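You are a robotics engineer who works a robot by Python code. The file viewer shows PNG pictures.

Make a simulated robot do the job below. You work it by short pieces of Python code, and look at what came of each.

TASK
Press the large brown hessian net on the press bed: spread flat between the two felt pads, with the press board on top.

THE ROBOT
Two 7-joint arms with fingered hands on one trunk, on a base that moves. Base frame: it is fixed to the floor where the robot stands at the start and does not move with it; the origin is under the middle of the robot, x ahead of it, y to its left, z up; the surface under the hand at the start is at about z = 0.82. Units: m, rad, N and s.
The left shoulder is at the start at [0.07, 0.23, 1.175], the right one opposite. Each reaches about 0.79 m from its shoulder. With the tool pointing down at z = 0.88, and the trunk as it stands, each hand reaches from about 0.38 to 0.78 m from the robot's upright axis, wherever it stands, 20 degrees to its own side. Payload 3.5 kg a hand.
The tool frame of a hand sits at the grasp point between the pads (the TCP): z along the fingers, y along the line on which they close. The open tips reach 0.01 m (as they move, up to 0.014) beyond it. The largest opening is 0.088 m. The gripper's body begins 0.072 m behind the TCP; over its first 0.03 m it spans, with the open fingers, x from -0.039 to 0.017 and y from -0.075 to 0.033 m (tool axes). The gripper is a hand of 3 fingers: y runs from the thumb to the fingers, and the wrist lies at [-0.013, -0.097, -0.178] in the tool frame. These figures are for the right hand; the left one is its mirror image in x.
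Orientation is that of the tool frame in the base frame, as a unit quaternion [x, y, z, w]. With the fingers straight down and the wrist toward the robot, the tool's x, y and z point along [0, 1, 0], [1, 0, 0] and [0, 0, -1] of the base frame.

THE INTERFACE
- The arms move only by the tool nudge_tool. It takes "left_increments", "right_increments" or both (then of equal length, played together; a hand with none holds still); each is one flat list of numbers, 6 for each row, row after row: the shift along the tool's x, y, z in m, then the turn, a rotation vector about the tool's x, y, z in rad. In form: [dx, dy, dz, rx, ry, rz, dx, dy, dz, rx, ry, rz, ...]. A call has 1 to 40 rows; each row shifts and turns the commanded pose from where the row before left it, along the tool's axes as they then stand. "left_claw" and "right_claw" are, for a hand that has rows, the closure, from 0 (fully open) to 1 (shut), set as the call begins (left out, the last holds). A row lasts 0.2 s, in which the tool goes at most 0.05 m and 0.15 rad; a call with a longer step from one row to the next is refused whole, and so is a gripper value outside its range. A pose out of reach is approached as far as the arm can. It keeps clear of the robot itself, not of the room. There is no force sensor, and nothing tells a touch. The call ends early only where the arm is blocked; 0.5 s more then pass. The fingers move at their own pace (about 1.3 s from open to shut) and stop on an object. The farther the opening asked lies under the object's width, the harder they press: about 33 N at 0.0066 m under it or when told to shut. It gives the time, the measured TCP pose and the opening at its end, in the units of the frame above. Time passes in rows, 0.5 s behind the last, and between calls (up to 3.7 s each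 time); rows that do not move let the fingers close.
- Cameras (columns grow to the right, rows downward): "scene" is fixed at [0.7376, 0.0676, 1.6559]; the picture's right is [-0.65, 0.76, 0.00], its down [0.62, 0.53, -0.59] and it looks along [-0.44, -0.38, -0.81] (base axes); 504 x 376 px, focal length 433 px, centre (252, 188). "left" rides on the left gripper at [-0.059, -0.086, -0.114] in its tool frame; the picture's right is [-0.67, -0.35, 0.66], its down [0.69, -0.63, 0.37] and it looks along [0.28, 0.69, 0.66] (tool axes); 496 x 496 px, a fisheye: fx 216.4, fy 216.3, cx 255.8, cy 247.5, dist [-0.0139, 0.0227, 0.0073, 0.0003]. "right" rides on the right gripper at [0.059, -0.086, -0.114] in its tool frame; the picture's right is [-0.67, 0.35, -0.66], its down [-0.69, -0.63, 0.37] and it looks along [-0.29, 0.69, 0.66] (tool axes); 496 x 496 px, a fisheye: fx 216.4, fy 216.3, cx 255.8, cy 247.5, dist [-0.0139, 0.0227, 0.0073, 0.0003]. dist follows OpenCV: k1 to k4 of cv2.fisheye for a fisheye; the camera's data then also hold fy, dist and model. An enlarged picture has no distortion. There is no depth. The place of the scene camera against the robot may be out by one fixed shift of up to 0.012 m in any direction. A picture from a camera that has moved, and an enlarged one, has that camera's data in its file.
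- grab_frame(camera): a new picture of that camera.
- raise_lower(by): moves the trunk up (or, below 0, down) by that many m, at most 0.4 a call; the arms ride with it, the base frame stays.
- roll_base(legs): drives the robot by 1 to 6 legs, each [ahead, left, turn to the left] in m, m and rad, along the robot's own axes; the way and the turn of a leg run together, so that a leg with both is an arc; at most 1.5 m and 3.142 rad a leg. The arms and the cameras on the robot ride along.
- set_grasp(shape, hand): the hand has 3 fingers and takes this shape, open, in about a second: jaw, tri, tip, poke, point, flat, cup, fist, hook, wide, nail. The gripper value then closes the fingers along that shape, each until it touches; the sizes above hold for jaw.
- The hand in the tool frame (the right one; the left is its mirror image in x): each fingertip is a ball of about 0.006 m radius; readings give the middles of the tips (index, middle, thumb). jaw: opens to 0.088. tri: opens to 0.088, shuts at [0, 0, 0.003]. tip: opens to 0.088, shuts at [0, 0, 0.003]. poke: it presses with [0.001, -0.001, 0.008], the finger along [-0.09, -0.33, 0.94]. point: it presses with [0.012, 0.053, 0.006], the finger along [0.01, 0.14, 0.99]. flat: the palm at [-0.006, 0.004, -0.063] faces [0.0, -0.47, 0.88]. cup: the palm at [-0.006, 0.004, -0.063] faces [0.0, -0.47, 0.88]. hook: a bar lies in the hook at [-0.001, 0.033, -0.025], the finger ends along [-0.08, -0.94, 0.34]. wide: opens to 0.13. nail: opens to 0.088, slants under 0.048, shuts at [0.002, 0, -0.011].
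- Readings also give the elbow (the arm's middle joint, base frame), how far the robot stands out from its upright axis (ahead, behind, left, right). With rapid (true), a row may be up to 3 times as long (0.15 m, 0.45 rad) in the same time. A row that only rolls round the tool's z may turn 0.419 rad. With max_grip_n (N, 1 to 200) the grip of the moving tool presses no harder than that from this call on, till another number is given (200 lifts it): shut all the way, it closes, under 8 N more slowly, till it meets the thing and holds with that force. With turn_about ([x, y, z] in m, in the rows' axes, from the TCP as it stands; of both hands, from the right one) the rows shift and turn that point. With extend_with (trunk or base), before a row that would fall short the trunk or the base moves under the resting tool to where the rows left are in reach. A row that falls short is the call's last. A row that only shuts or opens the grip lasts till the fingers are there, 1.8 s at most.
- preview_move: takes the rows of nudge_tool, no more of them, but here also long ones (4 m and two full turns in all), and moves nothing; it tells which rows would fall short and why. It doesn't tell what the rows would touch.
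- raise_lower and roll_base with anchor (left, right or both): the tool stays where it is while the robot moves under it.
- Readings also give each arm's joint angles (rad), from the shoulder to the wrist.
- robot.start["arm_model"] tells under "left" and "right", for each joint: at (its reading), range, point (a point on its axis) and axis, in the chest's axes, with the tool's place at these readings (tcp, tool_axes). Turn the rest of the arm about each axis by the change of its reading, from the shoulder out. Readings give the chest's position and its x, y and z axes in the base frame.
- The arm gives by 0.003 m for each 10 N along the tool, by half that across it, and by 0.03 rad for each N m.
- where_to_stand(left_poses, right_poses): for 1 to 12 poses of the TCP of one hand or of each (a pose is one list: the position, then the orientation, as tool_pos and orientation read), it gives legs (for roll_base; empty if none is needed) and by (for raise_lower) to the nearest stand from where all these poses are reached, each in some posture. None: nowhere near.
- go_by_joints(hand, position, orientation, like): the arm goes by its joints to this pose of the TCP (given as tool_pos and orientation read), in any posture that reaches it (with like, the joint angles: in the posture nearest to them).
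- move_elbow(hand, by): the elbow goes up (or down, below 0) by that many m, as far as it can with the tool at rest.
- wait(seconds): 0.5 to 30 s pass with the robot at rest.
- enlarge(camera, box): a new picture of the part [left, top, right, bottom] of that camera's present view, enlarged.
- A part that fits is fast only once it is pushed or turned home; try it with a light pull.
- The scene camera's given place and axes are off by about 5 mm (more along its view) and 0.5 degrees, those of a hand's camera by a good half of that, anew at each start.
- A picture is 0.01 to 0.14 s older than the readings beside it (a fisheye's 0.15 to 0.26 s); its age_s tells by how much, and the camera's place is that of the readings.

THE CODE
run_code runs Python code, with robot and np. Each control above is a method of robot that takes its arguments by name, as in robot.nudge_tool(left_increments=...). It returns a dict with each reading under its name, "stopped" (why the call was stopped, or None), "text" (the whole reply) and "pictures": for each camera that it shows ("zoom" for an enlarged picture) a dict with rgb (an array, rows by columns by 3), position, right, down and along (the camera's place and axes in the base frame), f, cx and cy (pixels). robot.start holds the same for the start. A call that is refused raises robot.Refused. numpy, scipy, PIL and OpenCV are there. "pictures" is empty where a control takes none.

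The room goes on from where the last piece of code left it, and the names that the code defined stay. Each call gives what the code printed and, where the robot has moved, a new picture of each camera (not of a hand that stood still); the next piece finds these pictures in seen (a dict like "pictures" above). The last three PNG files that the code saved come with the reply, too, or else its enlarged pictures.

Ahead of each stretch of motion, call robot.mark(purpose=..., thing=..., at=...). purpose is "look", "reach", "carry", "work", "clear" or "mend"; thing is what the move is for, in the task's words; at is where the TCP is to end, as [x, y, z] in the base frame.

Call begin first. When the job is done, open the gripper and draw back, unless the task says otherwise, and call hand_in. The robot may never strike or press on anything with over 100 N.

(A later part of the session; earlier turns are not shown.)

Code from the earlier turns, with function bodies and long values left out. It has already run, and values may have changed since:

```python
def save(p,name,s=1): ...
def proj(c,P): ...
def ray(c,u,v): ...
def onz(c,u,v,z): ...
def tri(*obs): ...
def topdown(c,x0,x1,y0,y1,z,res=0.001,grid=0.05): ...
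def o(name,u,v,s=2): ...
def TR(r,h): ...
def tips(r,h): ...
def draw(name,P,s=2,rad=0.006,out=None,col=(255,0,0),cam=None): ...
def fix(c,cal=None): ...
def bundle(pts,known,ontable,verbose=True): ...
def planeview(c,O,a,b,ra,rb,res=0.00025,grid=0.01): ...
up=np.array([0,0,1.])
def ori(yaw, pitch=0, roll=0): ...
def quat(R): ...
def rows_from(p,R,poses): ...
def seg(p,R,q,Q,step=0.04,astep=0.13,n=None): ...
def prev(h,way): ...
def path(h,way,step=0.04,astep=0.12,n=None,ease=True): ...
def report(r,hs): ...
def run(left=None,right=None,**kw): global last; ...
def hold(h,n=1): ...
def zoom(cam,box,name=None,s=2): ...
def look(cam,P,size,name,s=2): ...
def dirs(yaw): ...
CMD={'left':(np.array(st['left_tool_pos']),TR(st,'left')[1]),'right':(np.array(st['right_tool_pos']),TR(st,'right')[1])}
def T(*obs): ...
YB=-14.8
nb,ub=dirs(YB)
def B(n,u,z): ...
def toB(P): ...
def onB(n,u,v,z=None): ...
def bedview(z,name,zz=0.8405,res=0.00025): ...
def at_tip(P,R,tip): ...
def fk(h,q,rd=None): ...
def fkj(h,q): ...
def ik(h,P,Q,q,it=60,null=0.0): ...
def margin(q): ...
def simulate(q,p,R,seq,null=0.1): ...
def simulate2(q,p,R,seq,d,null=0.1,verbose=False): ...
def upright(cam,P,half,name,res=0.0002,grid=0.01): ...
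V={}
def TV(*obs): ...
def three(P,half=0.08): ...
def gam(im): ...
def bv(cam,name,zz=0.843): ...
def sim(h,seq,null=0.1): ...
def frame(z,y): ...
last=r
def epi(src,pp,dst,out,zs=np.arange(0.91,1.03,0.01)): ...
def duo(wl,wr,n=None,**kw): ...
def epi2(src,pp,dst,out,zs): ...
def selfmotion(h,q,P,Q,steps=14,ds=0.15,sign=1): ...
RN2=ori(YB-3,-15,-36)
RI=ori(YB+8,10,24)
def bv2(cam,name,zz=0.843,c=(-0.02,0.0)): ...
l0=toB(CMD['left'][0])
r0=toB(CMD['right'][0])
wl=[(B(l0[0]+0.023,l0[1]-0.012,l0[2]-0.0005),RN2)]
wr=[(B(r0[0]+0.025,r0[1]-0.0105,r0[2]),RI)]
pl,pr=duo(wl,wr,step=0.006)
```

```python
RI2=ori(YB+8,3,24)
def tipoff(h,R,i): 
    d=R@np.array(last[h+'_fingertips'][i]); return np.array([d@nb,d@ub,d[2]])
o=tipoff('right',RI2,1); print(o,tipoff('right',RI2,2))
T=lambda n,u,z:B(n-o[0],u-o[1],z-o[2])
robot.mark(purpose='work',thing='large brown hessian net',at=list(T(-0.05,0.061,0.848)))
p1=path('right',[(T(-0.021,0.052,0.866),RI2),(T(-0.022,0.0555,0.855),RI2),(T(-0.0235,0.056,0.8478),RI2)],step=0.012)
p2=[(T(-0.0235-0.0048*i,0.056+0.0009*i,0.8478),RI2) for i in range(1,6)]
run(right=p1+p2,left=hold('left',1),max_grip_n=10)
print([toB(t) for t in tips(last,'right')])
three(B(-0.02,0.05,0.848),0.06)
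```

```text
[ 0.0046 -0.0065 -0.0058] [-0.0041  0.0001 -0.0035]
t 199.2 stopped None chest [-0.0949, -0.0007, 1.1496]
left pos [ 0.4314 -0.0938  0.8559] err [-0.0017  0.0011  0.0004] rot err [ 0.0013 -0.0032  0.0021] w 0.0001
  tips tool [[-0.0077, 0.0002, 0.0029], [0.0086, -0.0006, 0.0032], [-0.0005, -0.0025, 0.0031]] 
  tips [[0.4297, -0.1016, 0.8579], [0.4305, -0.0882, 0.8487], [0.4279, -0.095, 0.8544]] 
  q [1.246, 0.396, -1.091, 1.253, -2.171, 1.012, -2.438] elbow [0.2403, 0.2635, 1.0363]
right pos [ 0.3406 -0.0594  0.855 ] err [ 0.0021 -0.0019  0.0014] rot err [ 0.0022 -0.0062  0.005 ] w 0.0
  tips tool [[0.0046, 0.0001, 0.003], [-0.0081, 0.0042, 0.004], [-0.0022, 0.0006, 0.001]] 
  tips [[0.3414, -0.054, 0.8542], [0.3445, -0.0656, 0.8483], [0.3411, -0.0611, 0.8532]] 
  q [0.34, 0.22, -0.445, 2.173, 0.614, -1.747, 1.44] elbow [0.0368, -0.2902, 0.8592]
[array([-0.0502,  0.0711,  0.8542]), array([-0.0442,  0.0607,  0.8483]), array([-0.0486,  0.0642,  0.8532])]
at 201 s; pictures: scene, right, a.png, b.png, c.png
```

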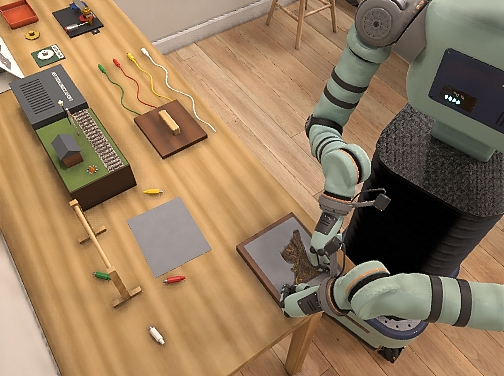

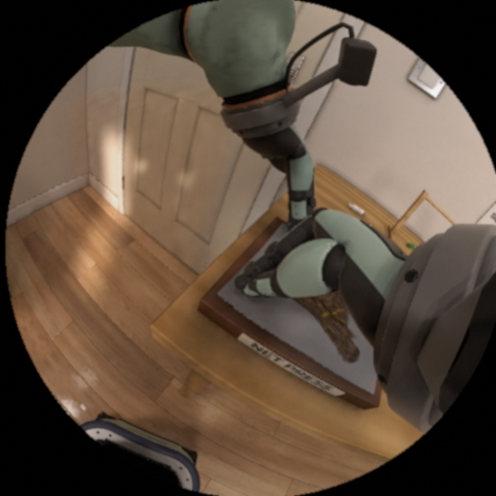

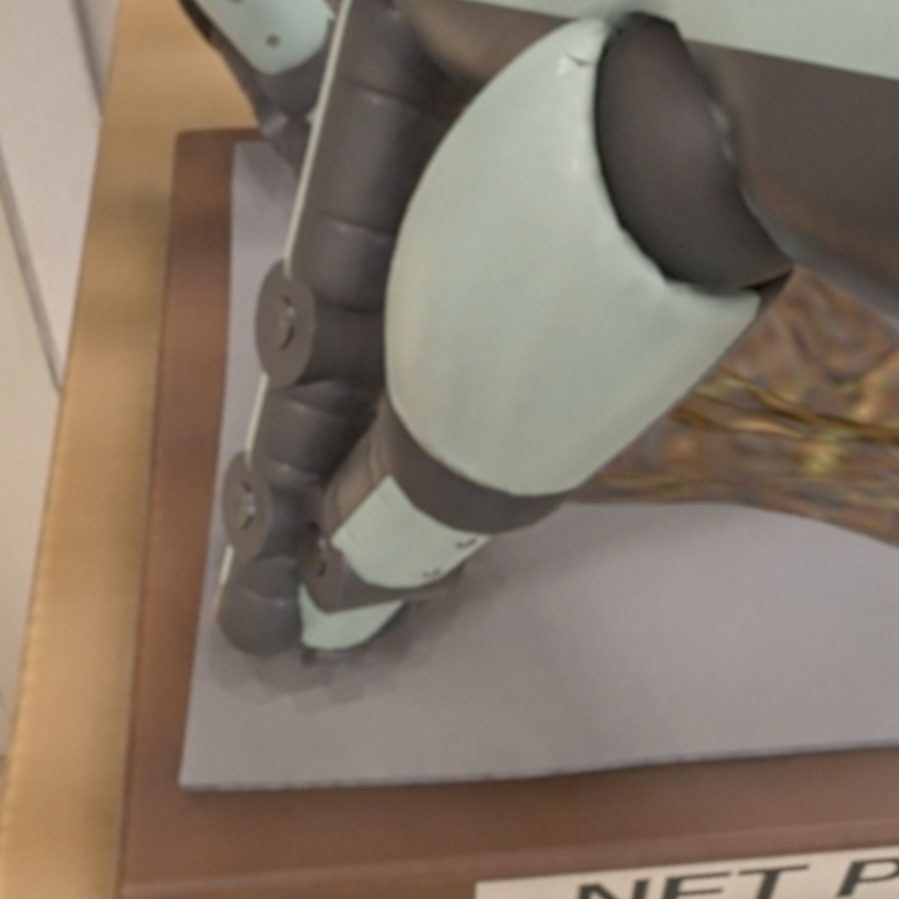

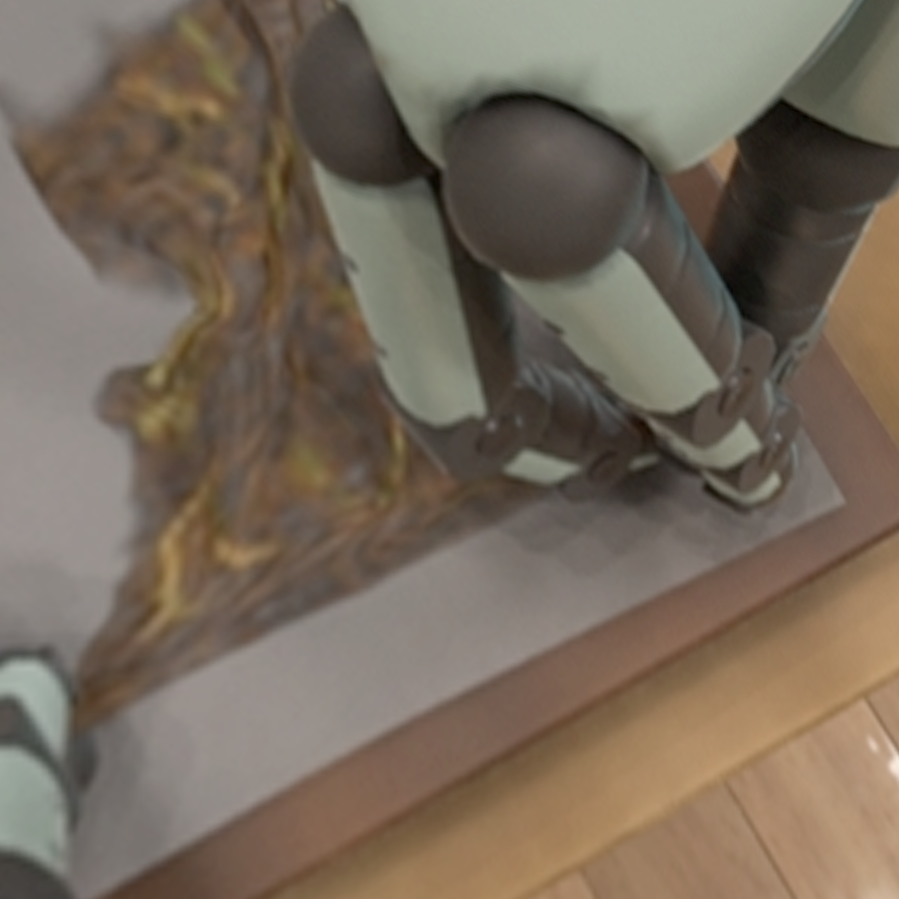

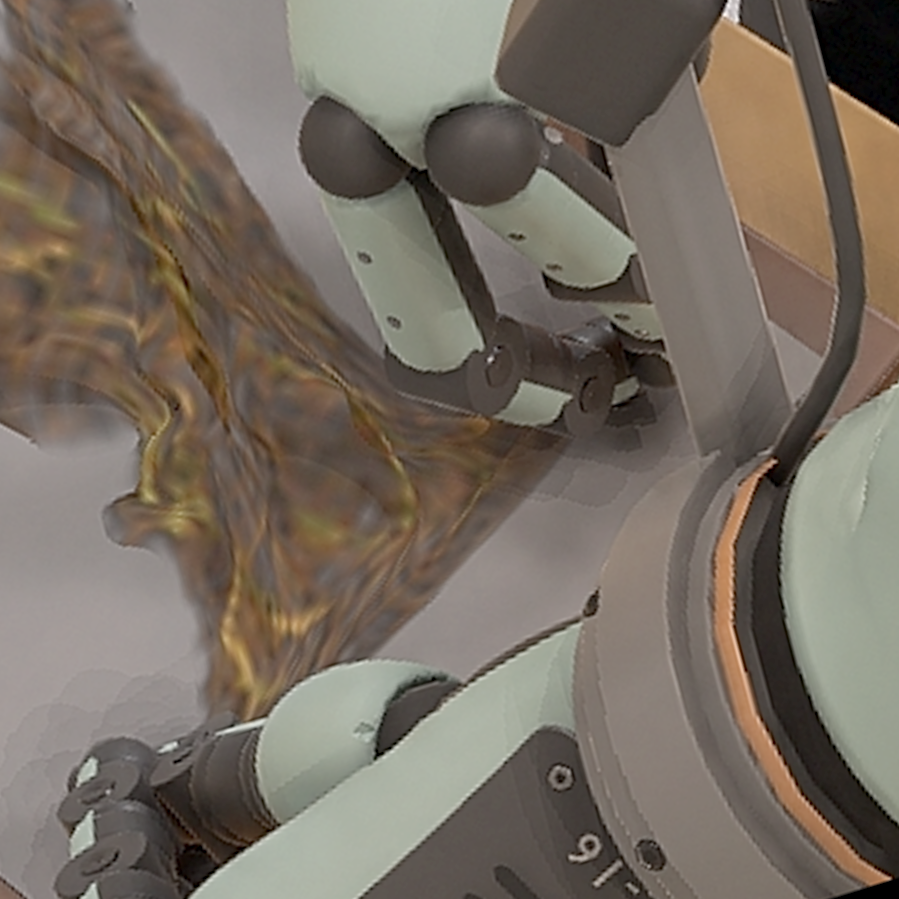

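```python
p2=[(T(-0.0475-0.0035*i,0.0605+0.0005*i,0.8478),RI2) for i in range(1,3)]
run(right=p2)
print([toB(t) for t in tips(last,'right')])
RF=ori(YB+0,3,24)
o=tipoff('right',RF,1); print(o)
robot.mark(purpose='reach',thing='large brown hessian net',at=list(B(0.0,-0.045,0.888)))
r0=toB(CMD['right'][0])
w=[(B(r0[0]+0.001,r0[1]-0.001,0.868),RI2),(B(-0.04,0.04,0.885),RI2),(B(-0.005,-0.045,0.890),RF)]
run(right=path('right',w,step=0.03))
bv2('scene','s'); bv2('left','l'); bv2('right','r')
```

```text
t 203.6 stopped None chest [-0.0948, -0.0006, 1.1495]
right pos [ 0.3338 -0.0552  0.8549] err [ 0.0018 -0.0004  0.0013] rot err [ 0.0022 -0.0062  0.005 ] w 0.0
  tips tool [[0.0046, 0.0001, 0.003], [-0.0081, 0.0042, 0.004], [-0.0022, 0.0006, 0.001]] 
  tips [[0.3346, -0.0498, 0.8541], [0.3377, -0.0614, 0.8482], [0.3343, -0.0569, 0.8531]] 
  q [0.33, 0.222, -0.464, 2.19, 0.604, -1.759, 1.459] elbow [0.0293, -0.2854, 0.8552]
[array([-0.0578,  0.0734,  0.8541]), array([-0.0518,  0.063 ,  0.8482]), array([-0.0563,  0.0666,  0.8531])]
[ 0.0046 -0.0058 -0.0067]
t 205.4 stopped None chest [-0.0945, -0.0011, 1.1493]
right pos [ 0.3566 -0.1762  0.8917] err [0.0012 0.0016 0.0017] rot err [0.0046 0.0012 0.0041] w 0.0
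  tips tool [[0.0042, 0.0012, 0.0029], [-0.009, 0.0028, 0.0043], [-0.0028, -0.0033, 0.0027]] 
  tips [[0.3591, -0.1717, 0.8908], [0.3581, -0.1832, 0.8842], [0.3532, -0.1768, 0.8879]] 
  q [0.316, 0.379, -0.141, 2.276, 0.895, -1.876, 1.464] elbow [0.0309, -0.3428, 0.8706]
at 207 s; pictures: scene, right, s.png, l.png, r.png
```

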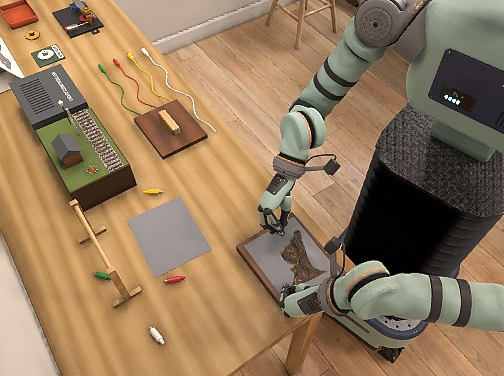

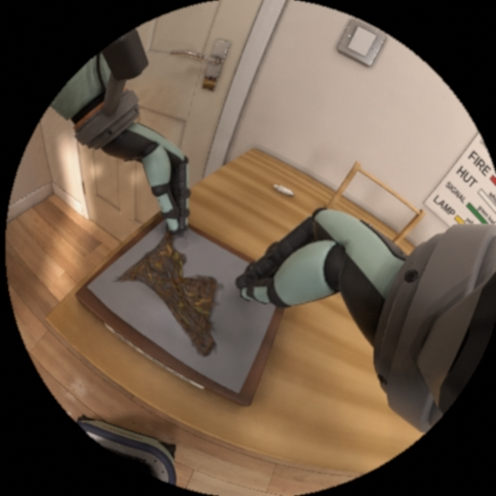

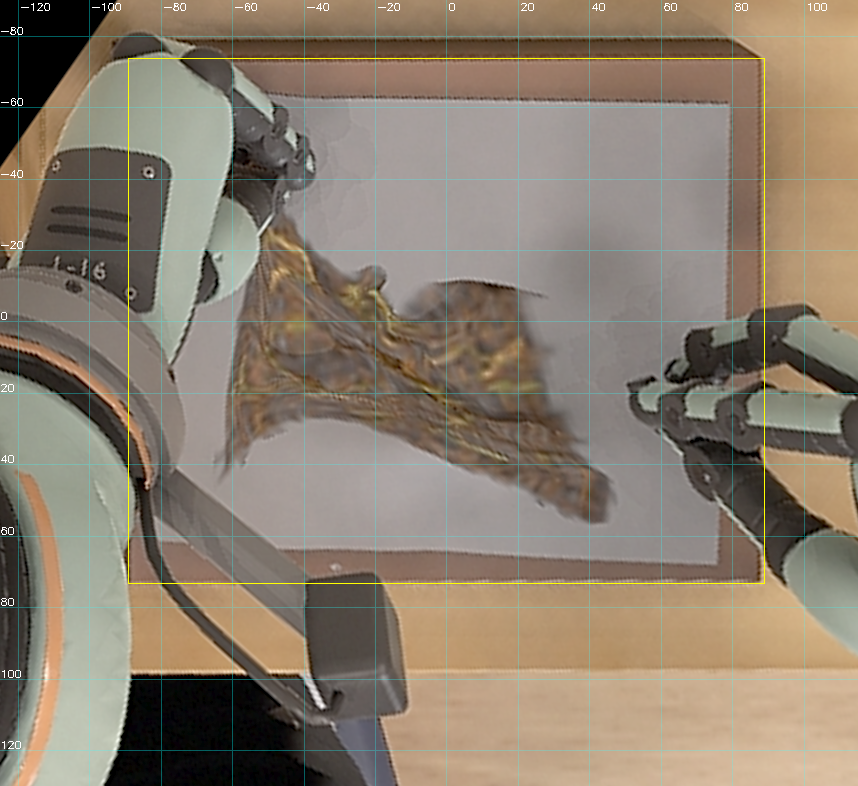

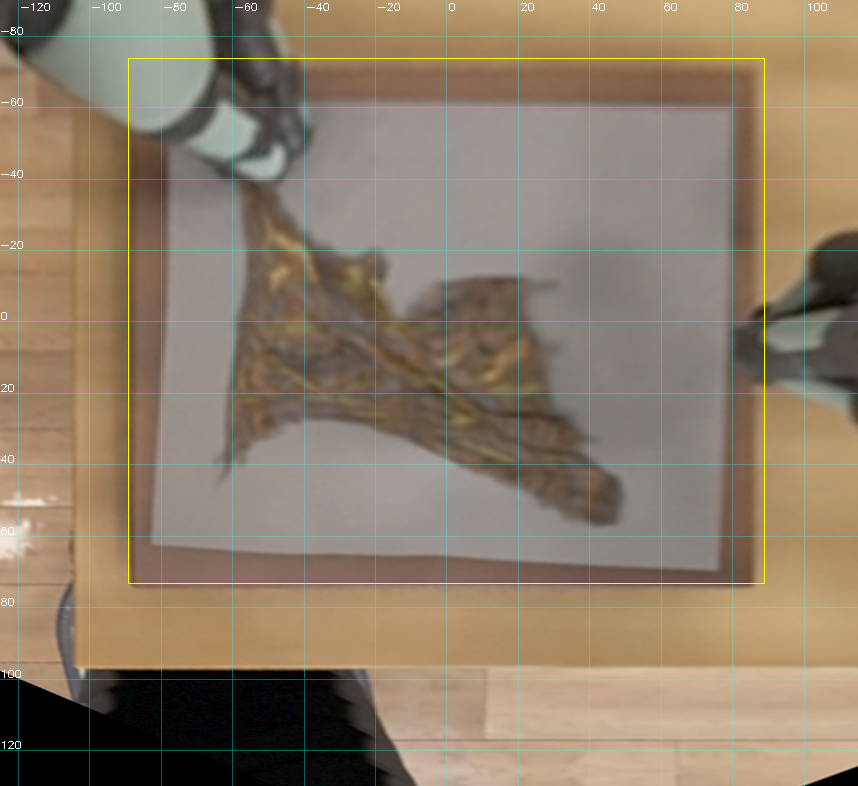

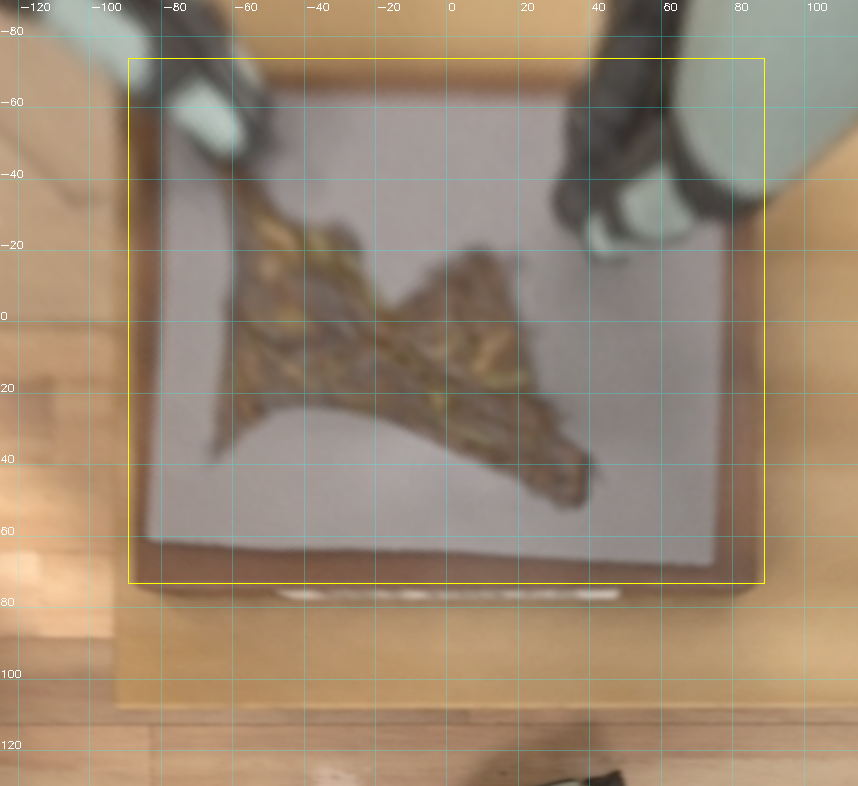

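```python
three(B(0.0,-0.015,0.85),0.04)
```

```text
at 210 s; pictures: a.png, b.png, c.png
```

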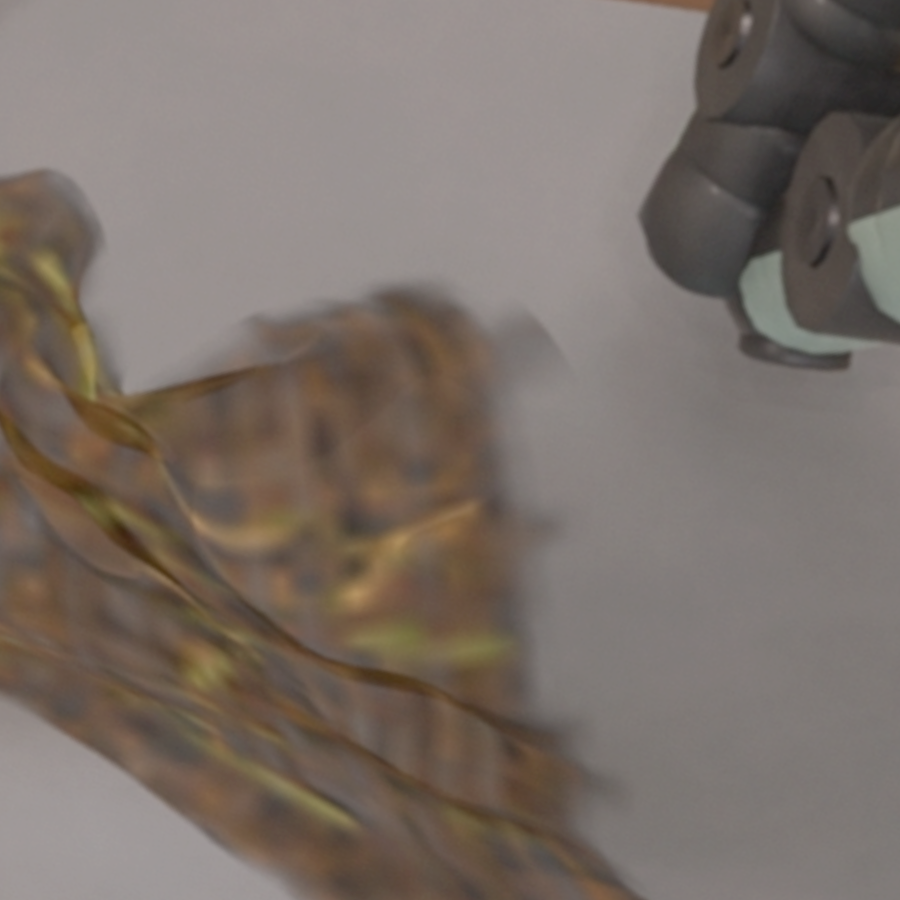

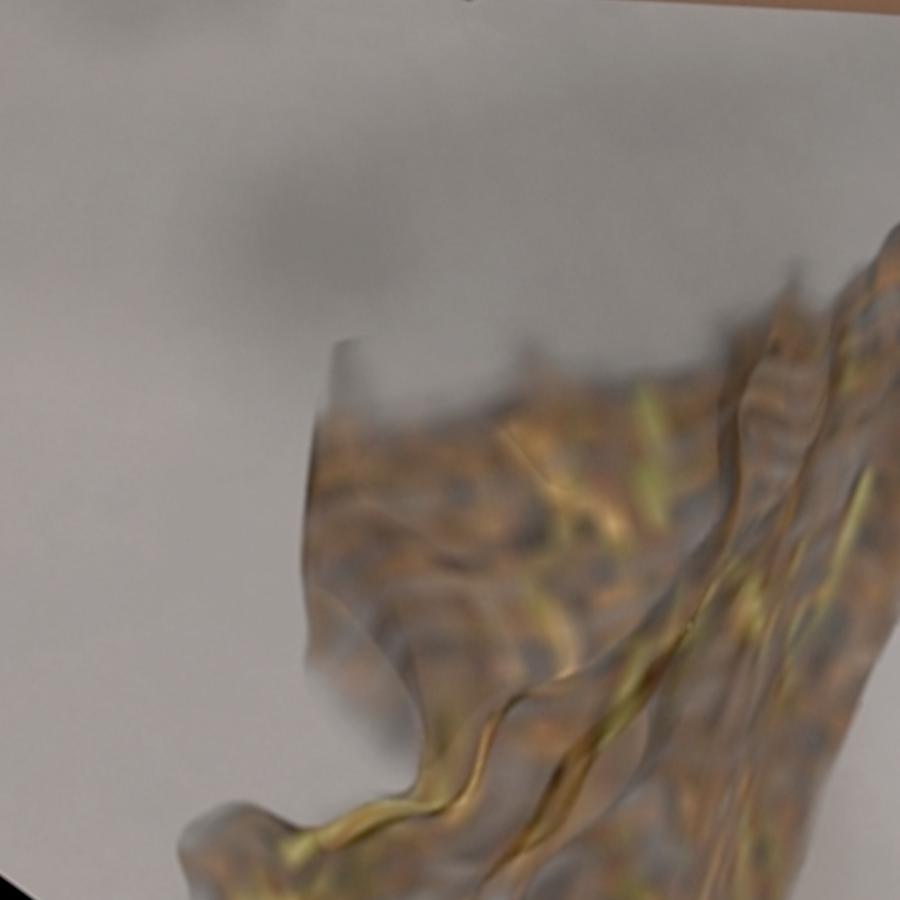

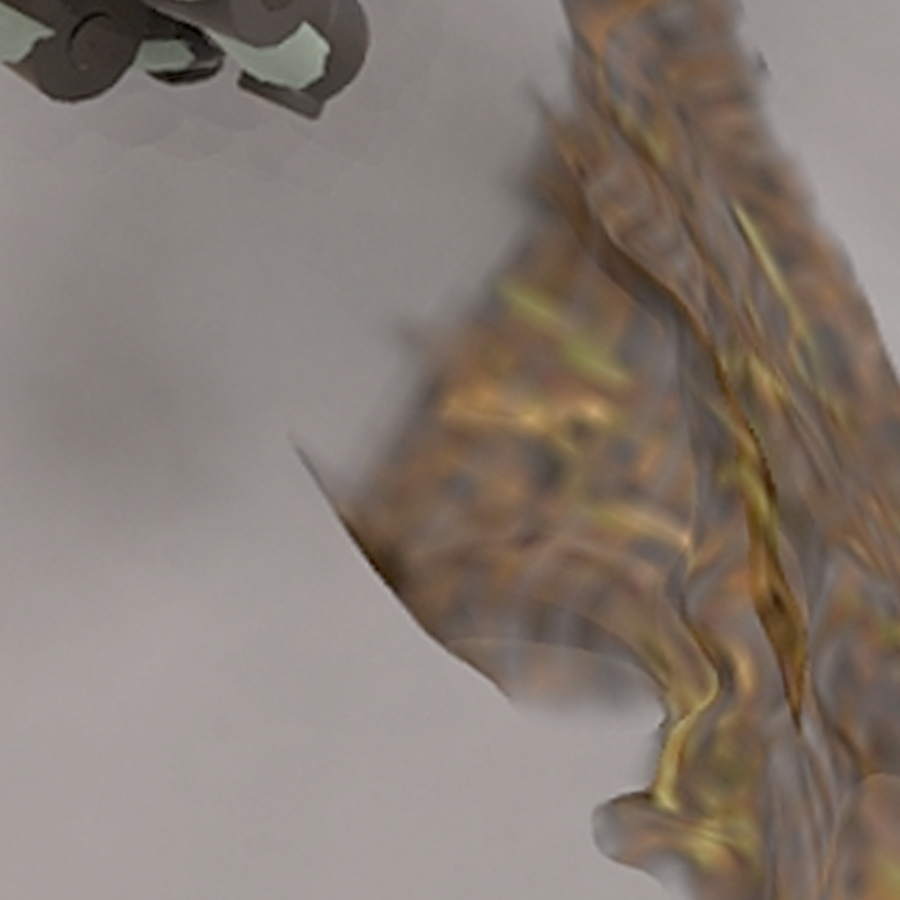

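```python
print('fringe',TV(('b',340,342),('c',292,438),('a',550,340)))
print('top',TV(('b',310,500),('c',385,580),('a',410,290)))
print('corner',TV(('b',320,425),('c',342,515),('a',480,340)))
print('left top',TV(('b',308,665),('c',505,692),('a',255,320)))
print('orange',TV(('b',505,430),('c',445,410),('a',478,505)))
print('green',TV(('b',650,390),('c',505,290),('a',505,650)))
print('spike',TV(('b',795,265),('c',533,92),('a',622,792)))
```

```text
fringe (array([ 0.0104, -0.023 ,  0.8547]), [0.0002, 0.001, 0.0009])
top (array([ 0.0133, -0.0085,  0.8526]), [0.0017, 0.0008, 0.0011])
corner (array([ 0.0116, -0.0162,  0.8512]), [0.0001, 0.0005, 0.0006])
left top (array([0.0119, 0.0053, 0.8477]), [0.0008, 0.0009, 0.0005])
orange (array([-0.004 , -0.0187,  0.8479]), [0.0008, 0.0008, 0.0004])
green (array([-0.0171, -0.0237,  0.8473]), [0.001, 0.0013, 0.0008])
spike (array([-0.0306, -0.0348,  0.8526]), [0.0006, 0.0006, 0.0002])
at 210 s; pictures: none, as the robot has not moved
```

```python
from scipy.optimize import least_squares
def tipmodel(h,claw):
    s=1 if h=='right' else -1
    a=np.array([[0.005*s,0.049,0.002],[-0.009*s,0.05,0.003],[0,-0.05,0.001]]); b=np.array([[0.0054*s,0.0168,0.0029],[-0.0093*s,0.0179,0.0034],[0.0002*s,-0.018,0.003]])
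    return a+(b-a)*claw/0.75
def twopin(h,Pm,Pt,roll,tp=None):
    """pose that puts middle tip at Pm, thumb at Pt (bed coords); returns pos,R,claw"""
    Pm,Pt=B(*Pm),B(*Pt)
    def f(x):
        t=tipmodel(h,x[5]) if tp is None else np.array(tp); R=ori(x[3],x[4],roll)
        return np.r_[x[:3]+R@t[1]-Pm,x[:3]+R@t[2]-Pt]*1000
    x=least_squares(f,np.r_[(Pm+Pt)/2,YB,0,0.3]).x
    return x[:3],ori(x[3],x[4],roll),x[5],(x[3]-YB,x[4])
for roll in (-30,-36,-42):
    P,R,c,yp=twopin('left',(0.040,0.058,0.848),(-0.040,0.061,0.848),roll); print(roll,toB(P),c,yp)
    w=[(B(0.049,0.055,0.866),RN2),(P+up*0.018,R),(P,R)]
    print(prev('left',w).split('\n')[0][:200]); sim('left',[('a',)+w[0],('b',)+w[1],('c',)+w[2]])
print(toB(CMD['left'][0]))
```

```text
-30 [-0.0006  0.0568  0.8523] 0.239665915529444 (np.float64(-7.2991075724172205), np.float64(4.221371742922211))
every row is in reach
  left a       [ 1.28  0.4  -1.1   1.24 -2.14  1.01 -2.44] m 0.56 err 0.0 elb [0.24 0.26 1.04] wr [0.41 0.03 1.02]
  left b       [ 1.19  0.58 -1.22  1.7  -2.64  0.86 -2.06] m 0.22 err 0.0 elb [0.23 0.32 1.04] wr [0.32 0.05 1.01]
  left c       [ 1.17  0.56 -1.24  1.67 -2.66  0.82 -2.05] m 0.2 err 0.0 elb [0.22 0.32 1.03] wr [0.32 0.05 0.99]
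-36 [-0.0006  0.0573  0.8526] 0.23966591552944255 (np.float64(-6.830124104227835), np.float64(4.736445956555243))
every row is in reach
  left a       [ 1.28  0.4  -1.1   1.24 -2.14  1.01 -2.44] m 0.56 err 0.0 elb [0.24 0.26 1.04] wr [0.41 0.03 1.02]
  left b       [ 1.11  0.58 -1.15  1.69 -2.58  0.77 -2.09] m 0.28 err 0.0 elb [0.22 0.33 1.02] wr [0.33 0.07 1.  ]
  left c       [ 1.09  0.57 -1.17  1.66 -2.59  0.73 -2.09] m 0.27 err 0.0 elb [0.21 0.33 1.01] wr [0.33 0.07 0.98]
-42 [-0.0006  0.0578  0.8528] 0.23966591552944397 (np.float64(-6.3100718612330695), np.float64(5.199173345827677))
every row is in reach
  left a       [ 1.28  0.4  -1.1   1.24 -2.14  1.01 -2.44] m 0.56 err 0.0 elb [0.24 0.26 1.04] wr [0.41 0.03 1.02]
  left b       [ 1.04  0.58 -1.09  1.67 -2.49  0.67 -2.14] m 0.37 err 0.0 elb [0.2  0.34 1.  ] wr [0.33 0.08 0.99]
  left c       [ 1.02  0.57 -1.11  1.63 -2.49  0.63 -2.14] m 0.37 err 0.0 elb [0.2  0.33 0.99] wr [0.33 0.08 0.97]
[0.049  0.055  0.8555]
at 213 s; pictures: scene
```

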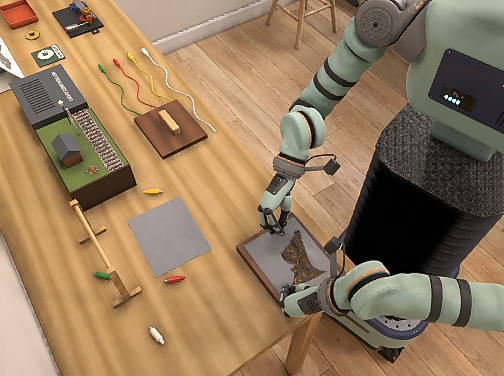

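```python
P,RL2,c,yp=twopin('left',(0.040,0.060,0.848),(-0.040,0.061,0.848),-36)
robot.mark(purpose='reach',thing='large brown hessian net',at=list(P))
run(left=path('left',[(B(0.049,0.056,0.861),RN2),(B(0.051,0.060,0.863),RN2)],step=0.006))
run(left=[(B(0.051,0.060,0.864),RN2),(B(0.050,0.061,0.867),RN2)]+(lambda s:(CMD.__setitem__('left',(B(0.050,0.061,0.867),RN2)),path('left',[(B(0.03,0.064,0.874),ori(YB-5,-5,-36)),(P+up*0.022+ub*0.006,RL2)],step=0.02),CMD.__setitem__('left',s))[1])(CMD['left']),left_claw=c)
print([toB(t) for t in tips(last,'left')])
bv2('scene','s'); bv2('left','l'); upright('right',B(0.0,0.045,0.85),0.07,'a',res=0.00016)
```

```text
t 213.9 stopped None chest [-0.0933, -0.0009, 1.1485]
left pos [ 0.4349 -0.0886  0.8627] err [-0.0015  0.002  -0.0003] rot err [ 0.002  -0.0031  0.0036] w 0.0001
  tips tool [[-0.0077, 0.0002, 0.0029], [0.0086, -0.0006, 0.0032], [-0.0005, -0.0025, 0.0031]] 
  tips [[0.4332, -0.0964, 0.8647], [0.434, -0.083, 0.8555], [0.4314, -0.0898, 0.8612]] 
  q [1.258, 0.414, -1.087, 1.265, -2.159, 1.025, -2.443] elbow [0.2417, 0.2694, 1.041]
t 216.6 stopped None chest [-0.0937, -0.0007, 1.149]
left pos [ 0.3868 -0.0733  0.8729] err [-0.0008 -0.     -0.0017] rot err [ 0.0002 -0.0033  0.0032] w 0.0656
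  tips tool [[-0.0054, 0.0399, 0.0028], [0.0095, 0.0405, 0.0032], [0.0, -0.0399, 0.0025]] 
  tips [[0.422, -0.0925, 0.8772], [0.4274, -0.0819, 0.8682], [0.3491, -0.0611, 0.8675]] 
  q [1.03, 0.574, -1.047, 1.735, -2.637, 0.862, -2.164] elbow [0.204, 0.3326, 0.998]
[array([0.0376, 0.0545, 0.8772]), array([0.0401, 0.0661, 0.8682]), array([-0.0409,  0.0662,  0.8675])]
at 218 s; pictures: scene, left, s.png, l.png, a.png
```

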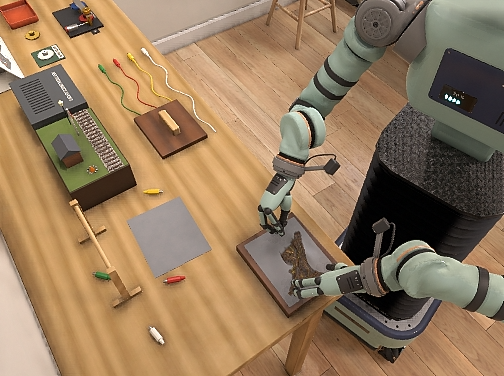

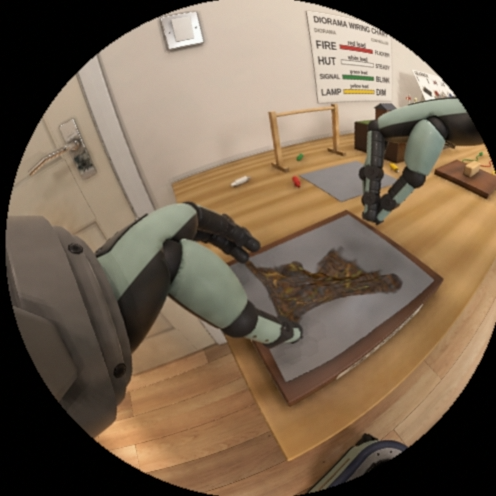

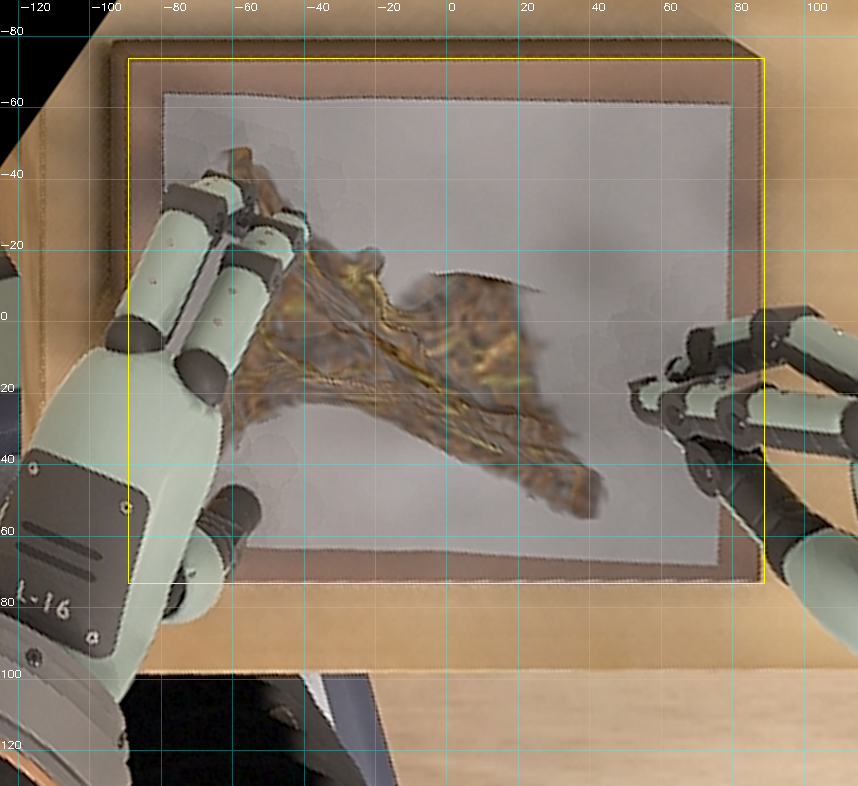

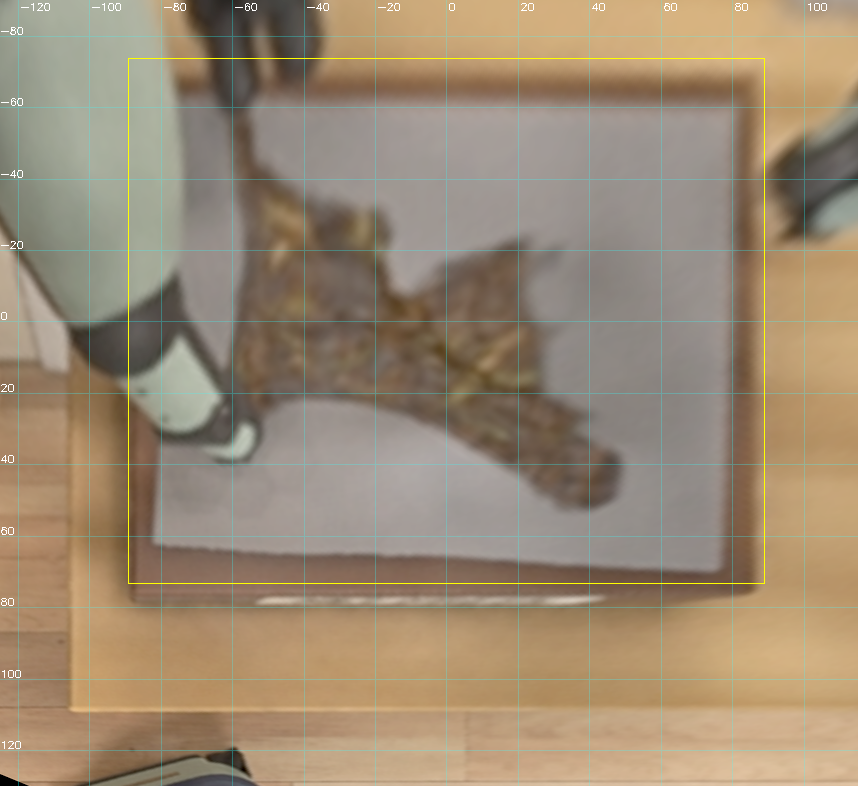

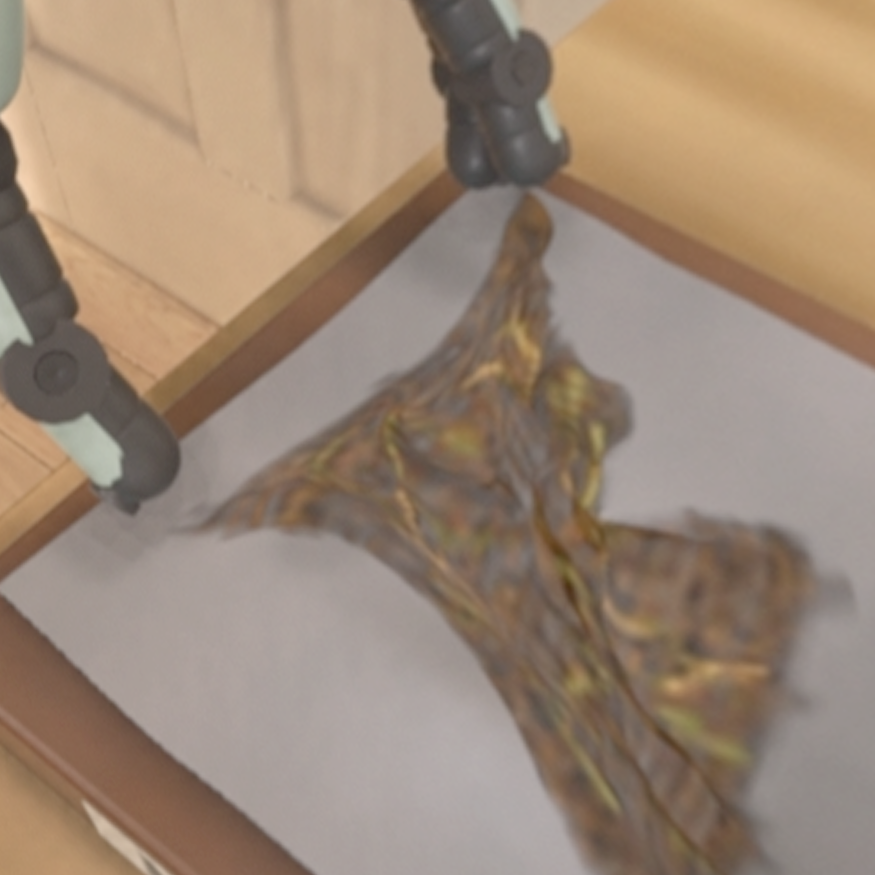

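```python
three(B(0.005,0.058,0.846),0.06)
```

```text
at 222 s; pictures: a.png, b.png, c.png
```

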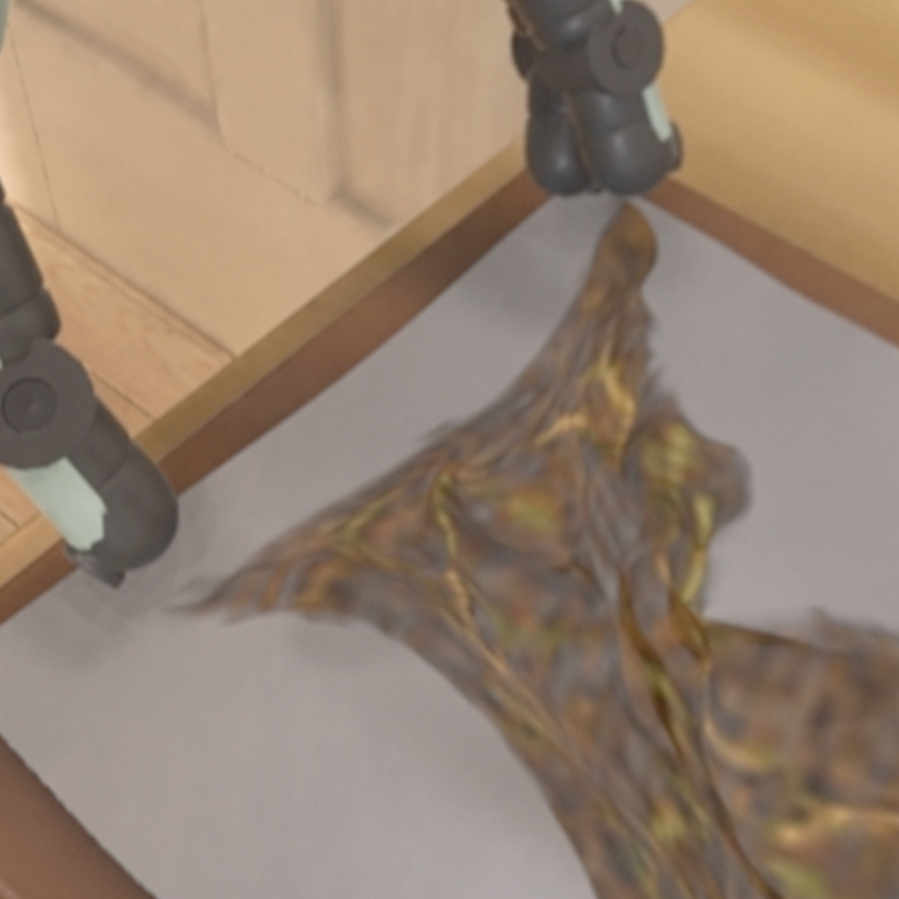

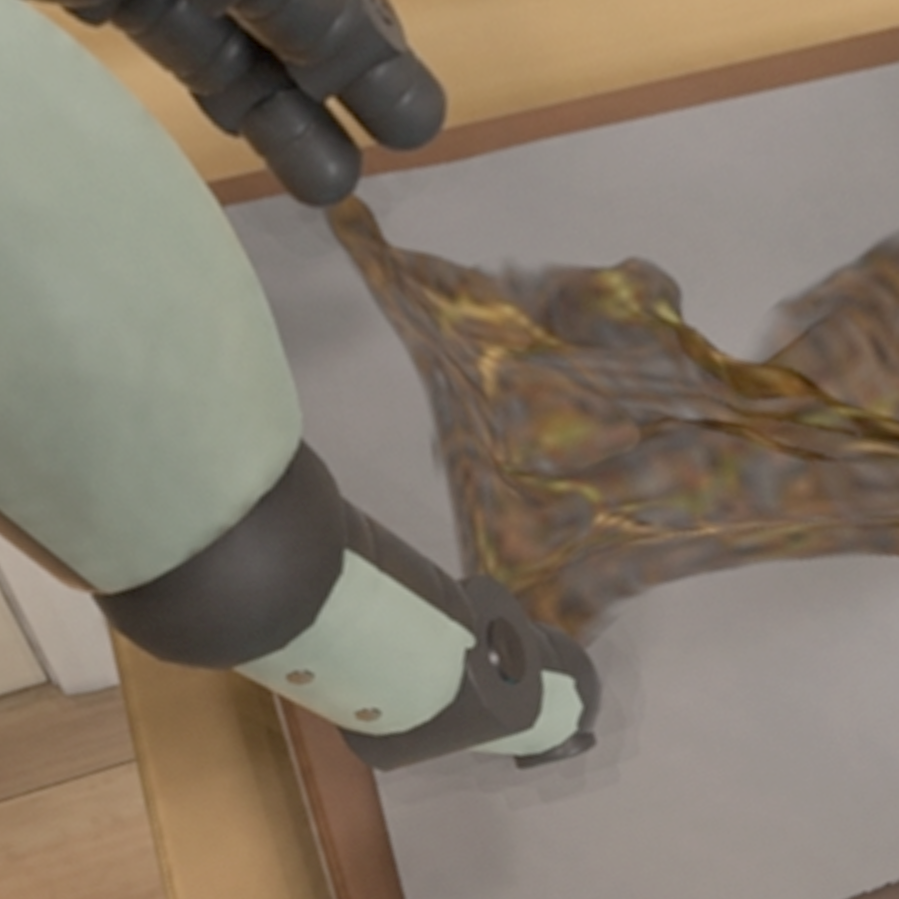

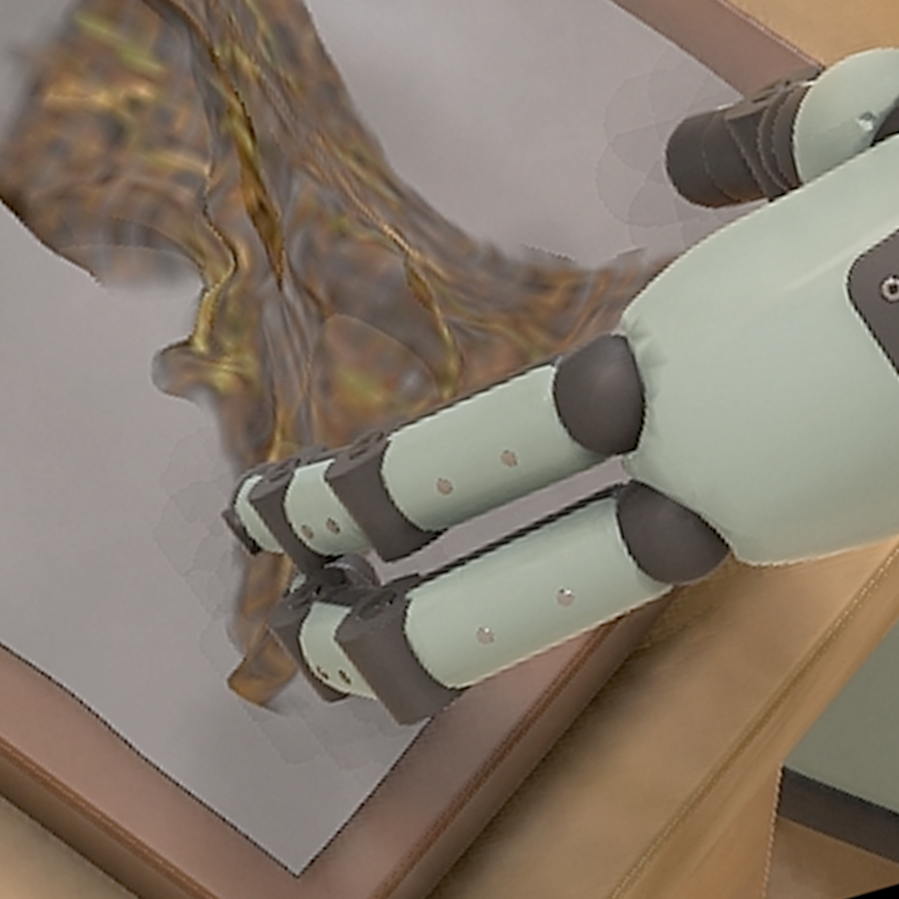

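```python
print('far-left tip',TV(('a',630,205),('b',345,200),('c',255,700)))
print('neck',TV(('a',622,290),('b',378,255),('c',265,630)))
print('near fringe',TV(('a',228,620),('c',650,250)))
print('near tip',[toB(onz(V['a'],185,608,z)) for z in (0.843,0.846)],[toB(onz(V['a'],260,592,z)) for z in (0.843,0.846)])
print('fr2',TV(('a',300,615),('c',525,247)))
print('felt corner',toB(onz(V['c'],298,875,0.842)))
```

```text
far-left tip (array([0.0502, 0.0617, 0.8535]), [0.0023, 0.0028, 0.0012])
neck (array([0.0411, 0.0566, 0.8486]), [0.0006, 0.0008, 0.0009])
near fringe (array([-0.0341,  0.0609,  0.8469]), [0.0007, 0.0007])
near tip [array([-0.0344,  0.0679,  0.843 ]), array([-0.0355,  0.0661,  0.846 ])] [array([-0.0265,  0.0625,  0.843 ]), array([-0.0278,  0.0608,  0.846 ])]
fr2 (array([-0.0261,  0.0506,  0.8491]), [0.0032, 0.0032])
felt corner [0.0636 0.0789 0.842 ]
at 222 s; pictures: none, as the robot has not moved
```

```python
PL,RL2,c,yp=twopin('left',(0.0455,0.0595,0.8472),(-0.0295,0.062,0.8472),-36); print(toB(PL),c,yp)
RF=ori(YB+0,3,24); o=tipoff('right',RF,1); print(o)
T=lambda n,u,z:B(n-o[0],u-o[1],z-o[2])
wl=[(PL+up*0.010,RL2),(PL,RL2)]
wr=[(T(0.002,-0.018,0.872),RF),(T(0.005,-0.015,0.863),RF)]
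pl,pr=duo(wl,wr,step=0.008)
robot.mark(purpose='reach',thing='large brown hessian net',at=list(PL))
run(left=pl,right=pr,left_claw=c)
print([toB(t) for t in tips(last,'left')],[toB(t) for t in tips(last,'right')])
three(B(0.005,0.02,0.846),0.07)
```

```text
[0.0073 0.0586 0.8518] 0.2987925082669332 (np.float64(-6.986637484472425), np.float64(4.996038698805663))
[ 0.0042 -0.0085 -0.0075]
dist [0.105 0.094 0.086 0.079 0.074 0.071 0.069 0.068]
every row is in reach
t 225.8 stopped None chest [-0.0947, -0.0005, 1.1487]
left pos [ 0.3924 -0.0786  0.8521] err [-0.0014  0.0022  0.0003] rot err [-0.0024  0.0054  0.0006] w 0.0625
  tips tool [[-0.0059, 0.0366, 0.003], [0.0082, 0.0374, 0.0025], [-0.0007, -0.0376, 0.0024]] 
  tips [[0.4238, -0.0981, 0.8562], [0.4295, -0.0878, 0.8484], [0.357, -0.0666, 0.8475]] 
  q [1.033, 0.534, -1.075, 1.634, -2.56, 0.777, -2.225] elbow [0.2038, 0.3195, 0.9949]
right pos [ 0.3712 -0.1419  0.8681] err [ 0.0004  0.0002 -0.0024] rot err [0.002  0.0021 0.0012] w 0.0
  tips tool [[0.0059, -0.001, 0.0031], [-0.0109, 0.0038, 0.0036], [-0.0011, 0.0002, 0.0016]] 
  tips [[0.3719, -0.1352, 0.8676], [0.3731, -0.1512, 0.8606], [0.3714, -0.1423, 0.8662]] 
  q [0.342, 0.328, -0.246, 2.175, 0.744, -1.773, 1.454] elbow [0.039, -0.3246, 0.8676]
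[array([0.0408, 0.0495, 0.8562]), array([0.0436, 0.0609, 0.8484]), array([-0.0319,  0.0629,  0.8475])] [array([0.0001, 0.0004, 0.8676]), array([ 0.0053, -0.0147,  0.8606]), array([ 0.0014, -0.0066,  0.8662])]
at 227 s; pictures: scene, right, left, a.png, b.png, c.png
```

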